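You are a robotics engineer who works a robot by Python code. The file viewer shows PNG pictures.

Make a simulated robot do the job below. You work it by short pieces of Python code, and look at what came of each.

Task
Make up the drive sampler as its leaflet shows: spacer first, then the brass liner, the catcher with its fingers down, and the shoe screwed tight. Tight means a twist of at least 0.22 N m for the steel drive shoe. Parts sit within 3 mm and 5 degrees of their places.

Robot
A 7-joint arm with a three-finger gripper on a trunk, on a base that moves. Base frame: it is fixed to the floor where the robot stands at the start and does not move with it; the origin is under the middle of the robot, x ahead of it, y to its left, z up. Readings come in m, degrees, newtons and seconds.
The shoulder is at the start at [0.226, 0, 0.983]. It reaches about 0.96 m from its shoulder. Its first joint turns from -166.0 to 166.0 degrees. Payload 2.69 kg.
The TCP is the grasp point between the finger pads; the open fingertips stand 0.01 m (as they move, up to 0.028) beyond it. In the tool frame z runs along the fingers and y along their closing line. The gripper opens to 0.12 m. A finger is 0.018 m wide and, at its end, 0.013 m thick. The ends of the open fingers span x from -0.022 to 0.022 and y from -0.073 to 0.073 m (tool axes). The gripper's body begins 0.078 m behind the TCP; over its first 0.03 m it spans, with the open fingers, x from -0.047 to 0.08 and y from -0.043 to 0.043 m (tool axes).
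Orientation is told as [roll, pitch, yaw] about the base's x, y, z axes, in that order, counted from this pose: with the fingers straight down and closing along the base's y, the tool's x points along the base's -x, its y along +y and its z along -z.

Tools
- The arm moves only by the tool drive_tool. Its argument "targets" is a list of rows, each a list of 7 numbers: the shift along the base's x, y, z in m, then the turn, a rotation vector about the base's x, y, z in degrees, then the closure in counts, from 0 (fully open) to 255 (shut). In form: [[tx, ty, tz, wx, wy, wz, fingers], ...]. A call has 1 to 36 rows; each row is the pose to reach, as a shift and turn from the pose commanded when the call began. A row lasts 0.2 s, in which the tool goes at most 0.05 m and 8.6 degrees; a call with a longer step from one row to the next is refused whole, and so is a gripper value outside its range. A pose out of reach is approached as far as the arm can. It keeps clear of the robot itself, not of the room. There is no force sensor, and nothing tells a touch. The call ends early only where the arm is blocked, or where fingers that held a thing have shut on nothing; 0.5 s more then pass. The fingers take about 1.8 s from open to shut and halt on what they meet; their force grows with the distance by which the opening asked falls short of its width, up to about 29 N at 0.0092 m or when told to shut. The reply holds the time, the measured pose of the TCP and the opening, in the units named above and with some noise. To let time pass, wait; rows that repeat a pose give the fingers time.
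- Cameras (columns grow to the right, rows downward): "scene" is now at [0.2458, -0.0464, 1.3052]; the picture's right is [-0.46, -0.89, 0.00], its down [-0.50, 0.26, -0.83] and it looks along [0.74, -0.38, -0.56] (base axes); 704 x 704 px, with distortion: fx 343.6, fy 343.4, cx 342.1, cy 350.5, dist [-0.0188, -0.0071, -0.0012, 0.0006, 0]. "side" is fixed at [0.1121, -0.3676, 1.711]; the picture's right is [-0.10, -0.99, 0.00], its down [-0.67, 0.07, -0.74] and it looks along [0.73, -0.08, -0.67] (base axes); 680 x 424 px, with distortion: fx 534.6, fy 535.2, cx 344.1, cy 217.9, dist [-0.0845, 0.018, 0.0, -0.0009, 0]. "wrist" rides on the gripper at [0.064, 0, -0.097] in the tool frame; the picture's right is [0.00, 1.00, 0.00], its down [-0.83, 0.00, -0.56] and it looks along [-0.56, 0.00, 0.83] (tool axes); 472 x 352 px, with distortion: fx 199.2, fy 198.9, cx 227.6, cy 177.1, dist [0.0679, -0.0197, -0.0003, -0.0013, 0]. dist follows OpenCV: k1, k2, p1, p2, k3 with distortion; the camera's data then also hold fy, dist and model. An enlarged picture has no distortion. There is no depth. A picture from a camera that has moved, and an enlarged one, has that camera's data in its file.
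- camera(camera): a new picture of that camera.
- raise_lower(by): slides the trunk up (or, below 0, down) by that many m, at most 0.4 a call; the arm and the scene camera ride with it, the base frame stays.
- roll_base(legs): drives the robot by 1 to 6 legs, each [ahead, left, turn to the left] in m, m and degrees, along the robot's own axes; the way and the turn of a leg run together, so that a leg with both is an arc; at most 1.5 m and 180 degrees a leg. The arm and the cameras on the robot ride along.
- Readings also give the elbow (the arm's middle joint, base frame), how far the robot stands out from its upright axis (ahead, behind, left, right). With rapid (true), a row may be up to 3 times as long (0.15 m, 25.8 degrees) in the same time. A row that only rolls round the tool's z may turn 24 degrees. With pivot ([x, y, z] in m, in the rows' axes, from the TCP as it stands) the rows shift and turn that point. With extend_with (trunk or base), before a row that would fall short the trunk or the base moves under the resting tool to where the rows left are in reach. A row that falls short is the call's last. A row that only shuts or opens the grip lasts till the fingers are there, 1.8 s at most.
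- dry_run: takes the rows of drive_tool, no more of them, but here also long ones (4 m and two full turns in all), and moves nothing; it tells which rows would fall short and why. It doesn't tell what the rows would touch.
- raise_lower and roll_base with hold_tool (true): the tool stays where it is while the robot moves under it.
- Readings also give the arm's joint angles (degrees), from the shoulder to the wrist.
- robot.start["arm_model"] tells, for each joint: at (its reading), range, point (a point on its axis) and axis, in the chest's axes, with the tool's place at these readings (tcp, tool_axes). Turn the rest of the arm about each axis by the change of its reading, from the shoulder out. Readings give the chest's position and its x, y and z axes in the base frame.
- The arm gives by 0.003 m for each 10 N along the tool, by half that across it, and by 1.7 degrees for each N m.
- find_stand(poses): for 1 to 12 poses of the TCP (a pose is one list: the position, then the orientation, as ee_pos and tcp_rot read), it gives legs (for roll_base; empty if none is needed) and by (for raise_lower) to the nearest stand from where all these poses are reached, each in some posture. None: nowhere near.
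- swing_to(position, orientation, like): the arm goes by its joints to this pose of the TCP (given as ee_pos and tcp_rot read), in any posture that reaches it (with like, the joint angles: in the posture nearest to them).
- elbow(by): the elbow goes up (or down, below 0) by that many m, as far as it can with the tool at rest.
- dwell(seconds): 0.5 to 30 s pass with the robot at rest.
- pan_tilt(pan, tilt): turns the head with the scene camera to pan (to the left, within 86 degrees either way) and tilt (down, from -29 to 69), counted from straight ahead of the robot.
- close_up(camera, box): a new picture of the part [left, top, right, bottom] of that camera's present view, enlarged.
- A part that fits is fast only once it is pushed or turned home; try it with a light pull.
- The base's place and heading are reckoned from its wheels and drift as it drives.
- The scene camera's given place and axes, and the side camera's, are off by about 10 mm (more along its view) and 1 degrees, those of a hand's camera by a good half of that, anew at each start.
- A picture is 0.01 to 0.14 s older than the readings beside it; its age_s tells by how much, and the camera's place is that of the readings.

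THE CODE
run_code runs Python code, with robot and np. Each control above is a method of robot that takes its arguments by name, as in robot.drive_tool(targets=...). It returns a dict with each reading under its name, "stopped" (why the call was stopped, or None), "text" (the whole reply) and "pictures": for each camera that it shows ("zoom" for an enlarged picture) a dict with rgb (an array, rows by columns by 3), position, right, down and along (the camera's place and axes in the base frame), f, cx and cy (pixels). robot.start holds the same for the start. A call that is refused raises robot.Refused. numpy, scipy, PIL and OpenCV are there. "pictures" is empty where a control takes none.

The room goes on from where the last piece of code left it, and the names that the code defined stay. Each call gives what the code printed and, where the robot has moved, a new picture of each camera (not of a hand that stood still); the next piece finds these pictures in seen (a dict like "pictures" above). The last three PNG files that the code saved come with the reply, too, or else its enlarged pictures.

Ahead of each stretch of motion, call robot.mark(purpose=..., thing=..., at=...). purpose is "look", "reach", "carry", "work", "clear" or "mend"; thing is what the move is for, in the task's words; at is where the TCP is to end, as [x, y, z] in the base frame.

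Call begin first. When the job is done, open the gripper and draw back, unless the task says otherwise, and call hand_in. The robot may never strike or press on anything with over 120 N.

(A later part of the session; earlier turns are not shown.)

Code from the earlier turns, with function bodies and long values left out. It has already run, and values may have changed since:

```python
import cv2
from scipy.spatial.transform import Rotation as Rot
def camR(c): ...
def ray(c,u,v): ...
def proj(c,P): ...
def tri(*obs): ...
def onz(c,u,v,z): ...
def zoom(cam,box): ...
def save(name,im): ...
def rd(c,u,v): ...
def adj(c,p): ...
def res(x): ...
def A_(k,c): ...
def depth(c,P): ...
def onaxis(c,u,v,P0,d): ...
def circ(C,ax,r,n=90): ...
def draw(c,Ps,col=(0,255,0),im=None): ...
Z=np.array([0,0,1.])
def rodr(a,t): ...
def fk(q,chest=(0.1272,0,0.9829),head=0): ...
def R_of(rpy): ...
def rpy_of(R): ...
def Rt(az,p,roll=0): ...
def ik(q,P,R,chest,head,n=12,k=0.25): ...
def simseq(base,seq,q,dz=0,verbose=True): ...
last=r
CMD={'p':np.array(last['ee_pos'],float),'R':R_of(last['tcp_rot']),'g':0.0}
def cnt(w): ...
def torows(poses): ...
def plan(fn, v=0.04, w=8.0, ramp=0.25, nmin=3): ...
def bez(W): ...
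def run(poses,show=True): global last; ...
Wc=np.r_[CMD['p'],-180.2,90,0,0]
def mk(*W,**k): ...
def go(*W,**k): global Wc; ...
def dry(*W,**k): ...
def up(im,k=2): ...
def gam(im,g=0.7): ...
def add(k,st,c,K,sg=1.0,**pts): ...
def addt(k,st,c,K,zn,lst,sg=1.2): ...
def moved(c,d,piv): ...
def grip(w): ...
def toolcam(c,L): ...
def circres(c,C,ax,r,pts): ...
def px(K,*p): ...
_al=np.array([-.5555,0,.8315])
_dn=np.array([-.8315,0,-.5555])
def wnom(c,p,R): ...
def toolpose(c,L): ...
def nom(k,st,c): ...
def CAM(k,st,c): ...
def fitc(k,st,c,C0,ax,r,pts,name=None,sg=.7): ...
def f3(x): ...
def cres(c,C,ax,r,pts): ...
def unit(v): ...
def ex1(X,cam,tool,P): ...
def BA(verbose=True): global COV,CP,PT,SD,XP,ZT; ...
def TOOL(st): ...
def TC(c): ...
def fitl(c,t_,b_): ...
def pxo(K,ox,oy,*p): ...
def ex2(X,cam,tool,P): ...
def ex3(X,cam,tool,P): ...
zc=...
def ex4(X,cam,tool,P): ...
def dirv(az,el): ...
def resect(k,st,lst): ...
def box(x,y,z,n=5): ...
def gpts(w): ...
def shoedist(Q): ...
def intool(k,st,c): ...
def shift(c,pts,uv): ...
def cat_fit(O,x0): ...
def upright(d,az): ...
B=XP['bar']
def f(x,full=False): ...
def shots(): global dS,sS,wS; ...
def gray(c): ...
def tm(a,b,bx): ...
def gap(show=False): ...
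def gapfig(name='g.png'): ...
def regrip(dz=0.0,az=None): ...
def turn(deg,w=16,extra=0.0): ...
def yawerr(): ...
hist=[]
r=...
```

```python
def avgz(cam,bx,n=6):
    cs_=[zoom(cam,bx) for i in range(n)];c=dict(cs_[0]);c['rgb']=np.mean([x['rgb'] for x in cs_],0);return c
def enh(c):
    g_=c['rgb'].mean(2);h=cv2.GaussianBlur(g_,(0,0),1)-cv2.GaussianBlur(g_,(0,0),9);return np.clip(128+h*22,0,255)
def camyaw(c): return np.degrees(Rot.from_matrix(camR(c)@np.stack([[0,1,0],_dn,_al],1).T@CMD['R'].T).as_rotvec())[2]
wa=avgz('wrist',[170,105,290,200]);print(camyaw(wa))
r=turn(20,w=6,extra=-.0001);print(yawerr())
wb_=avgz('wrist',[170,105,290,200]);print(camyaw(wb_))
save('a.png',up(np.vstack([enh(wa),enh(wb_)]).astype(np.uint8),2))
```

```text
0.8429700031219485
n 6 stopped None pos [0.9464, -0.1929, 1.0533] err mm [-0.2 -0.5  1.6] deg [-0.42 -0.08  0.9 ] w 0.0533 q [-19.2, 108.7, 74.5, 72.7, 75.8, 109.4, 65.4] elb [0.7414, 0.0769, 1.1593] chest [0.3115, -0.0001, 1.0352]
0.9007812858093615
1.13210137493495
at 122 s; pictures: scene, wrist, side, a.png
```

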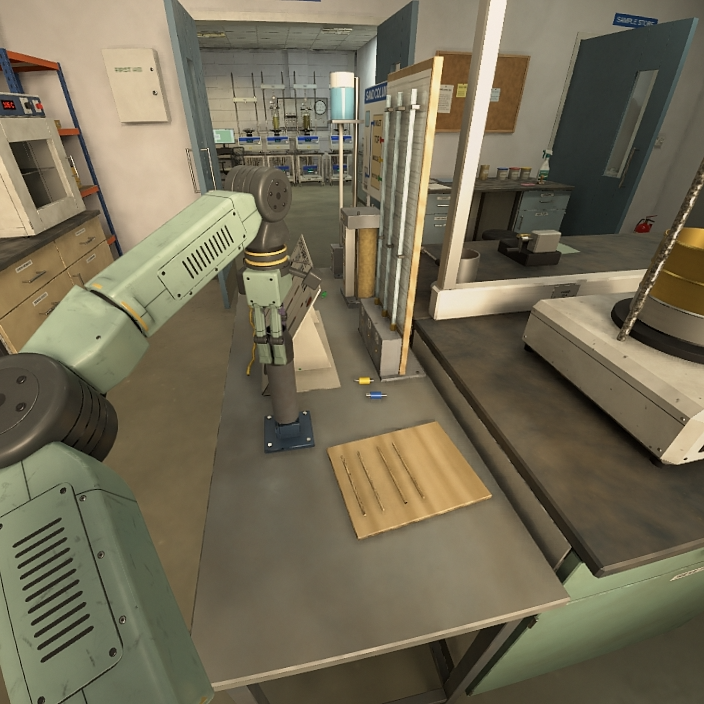

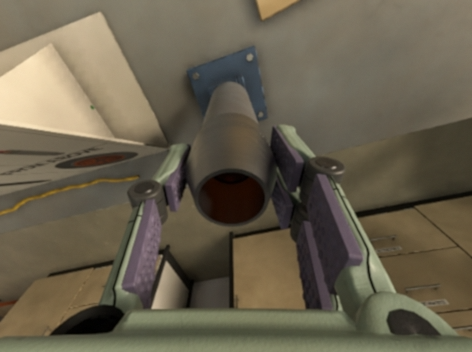

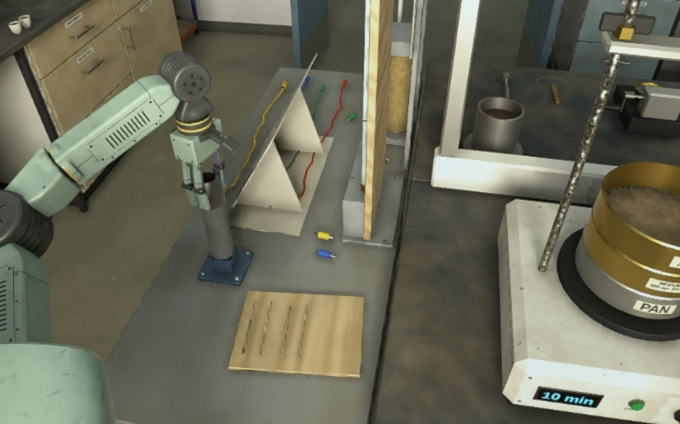

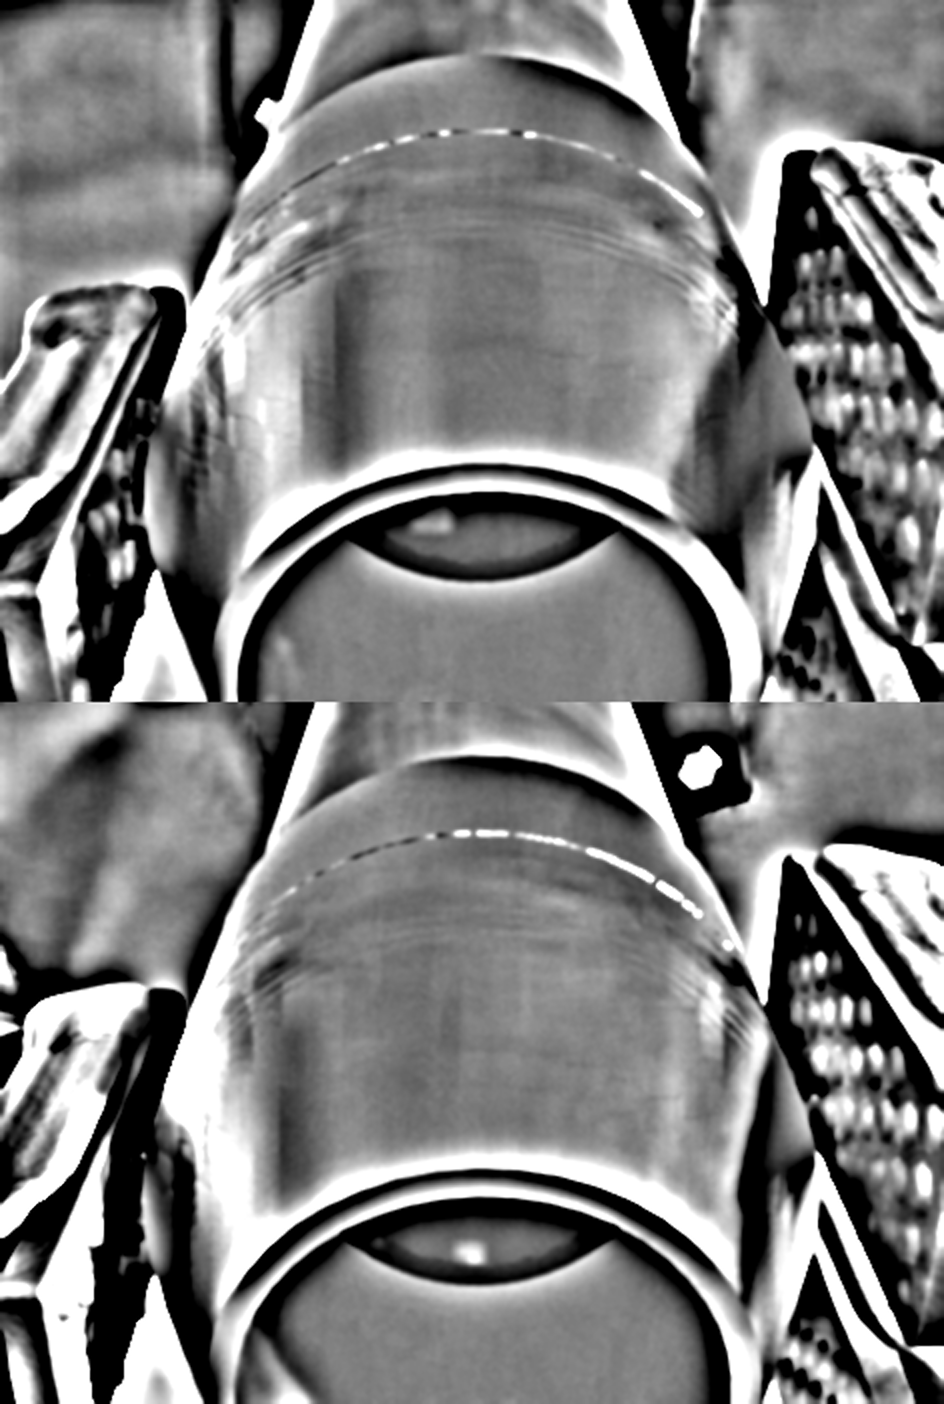

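```python
robot.mark(purpose='clear',thing='drive shoe',at=[0.82,-0.30,1.125])
y0=yawerr();r=grip(0.08);print('spring back',y0-yawerr())
c0=CMD['p'].copy();a0=Wc[3]
W=[[*(c0+Z*.045),a0,90,0,cnt(.09)],[*(c0+[-.005,-.004,.075]),a0+5,90,0,cnt(.11)],[0.82,-0.30,1.125,a0+25,90,0,0]]
P=mk(*W,v=.03);print(np.array([p-c0 for p,R,_ in P]).round(3))
t=robot.dry_run(targets=torows(P))['text'];print(t)
if 'every row' in t:
    go(*W,v=.03)
    a=zc('scene',B-Z*.07,150);b=zc('side',B-Z*.07,200);save('a.png',gam(a['rgb']));save('b.png',gam(b['rgb']));gapfig('g1.png')
```

```text
n 1 stopped None pos [0.9452, -0.1925, 1.0535] err mm [-1.4 -0.1  1.8] deg [-0.19  0.25 -0.2 ] w 0.0801 q [-19.1, 108.7, 74.4, 72.6, 75.5, 109.8, 66.4] elb [0.7414, 0.0769, 1.1593] chest [0.3112, 0.0001, 1.0353]
spring back 1.1010425775014505
[[-0.    -0.     0.004]
 [-0.    -0.     0.017]
 [-0.001 -0.001  0.039]
 [-0.007 -0.006  0.065]
 [-0.029 -0.025  0.07 ]
 [-0.052 -0.044  0.072]
 [-0.075 -0.064  0.073]
 [-0.097 -0.082  0.073]
 [-0.113 -0.096  0.073]
 [-0.123 -0.105  0.073]
 [-0.127 -0.108  0.073]]
every row is in reach
n 11 stopped None pos [0.8179, -0.2992, 1.1273] err mm [-2.1  0.8  2.3] deg [ 0.2  -0.04 -0.2 ] w 0.1189 q [-9.7, 119.2, 72.3, 78.5, 63.1, 110.9, 21.6] elb [0.7206, 0.0189, 1.2186] chest [0.3112, 0.0001, 1.0353]
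side [(1.7, 4.5), (23.1, 3.3), (23.8, 3.2)]
scene [(1.5, 4.9), (23.1, 5.3), (23.6, 5.2)]
at 125 s; pictures: scene, wrist, side, a.png, b.png, g1.png
```

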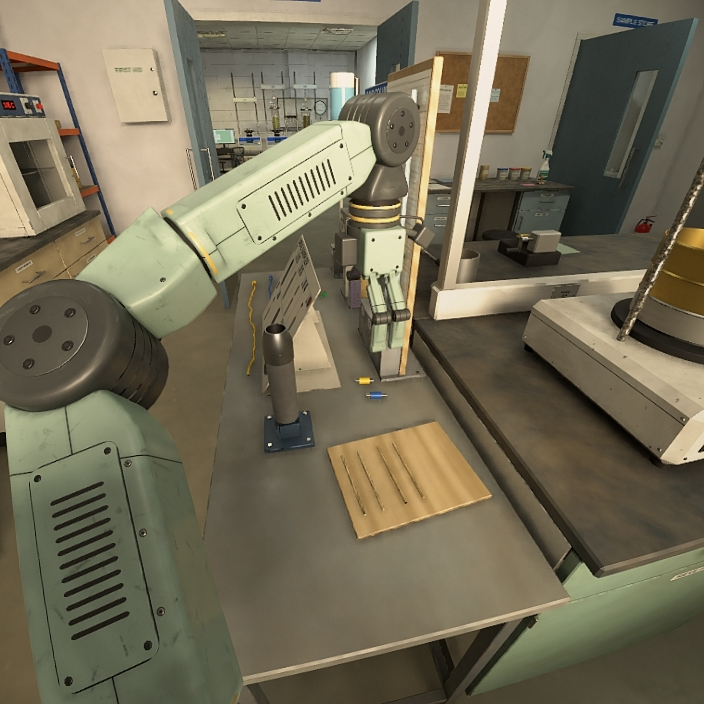

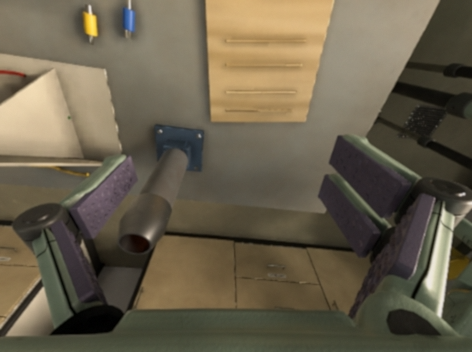

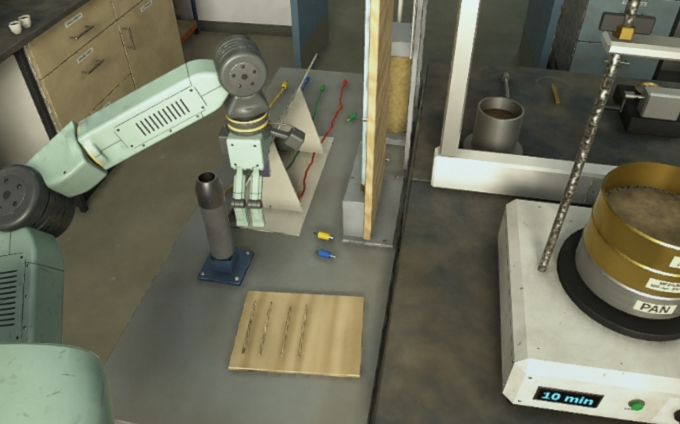

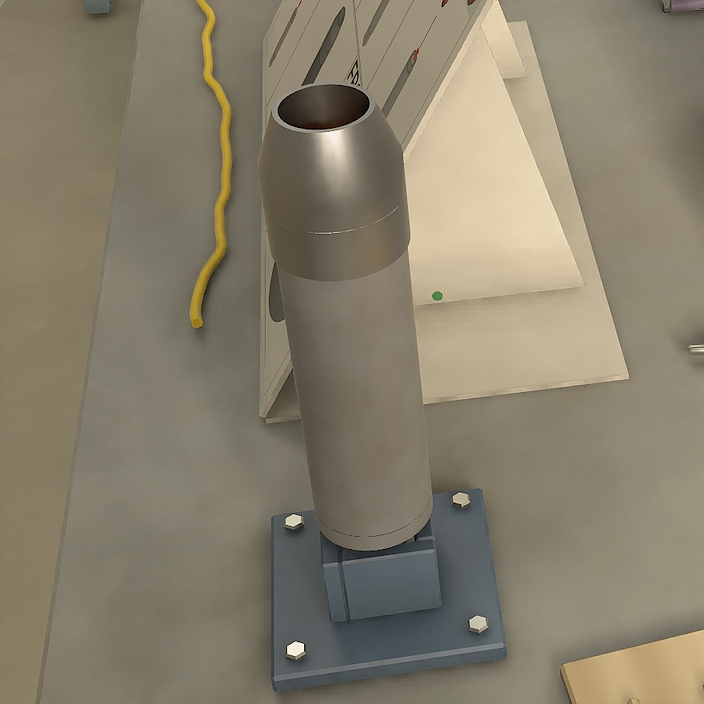

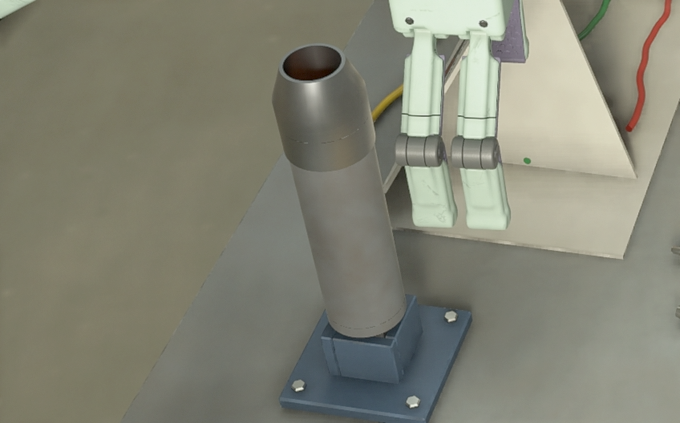

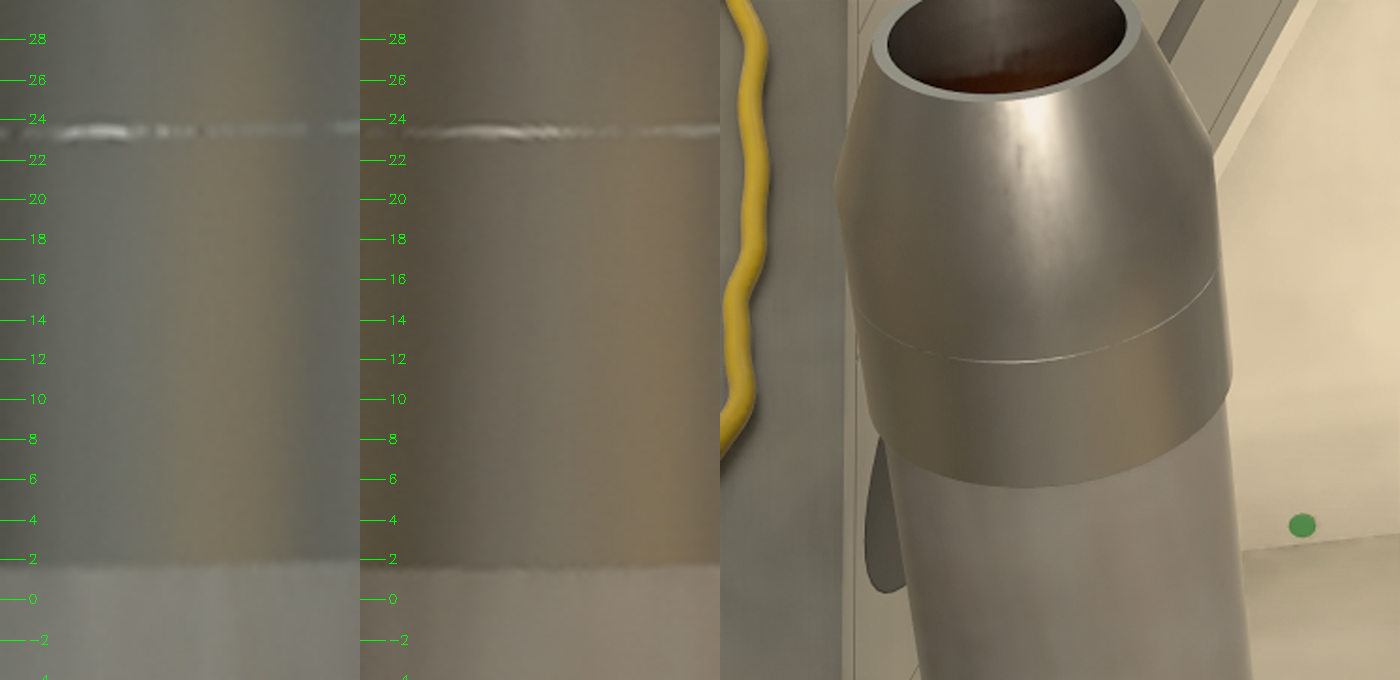

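Request:
hand_in()

```text
Handed in.
```

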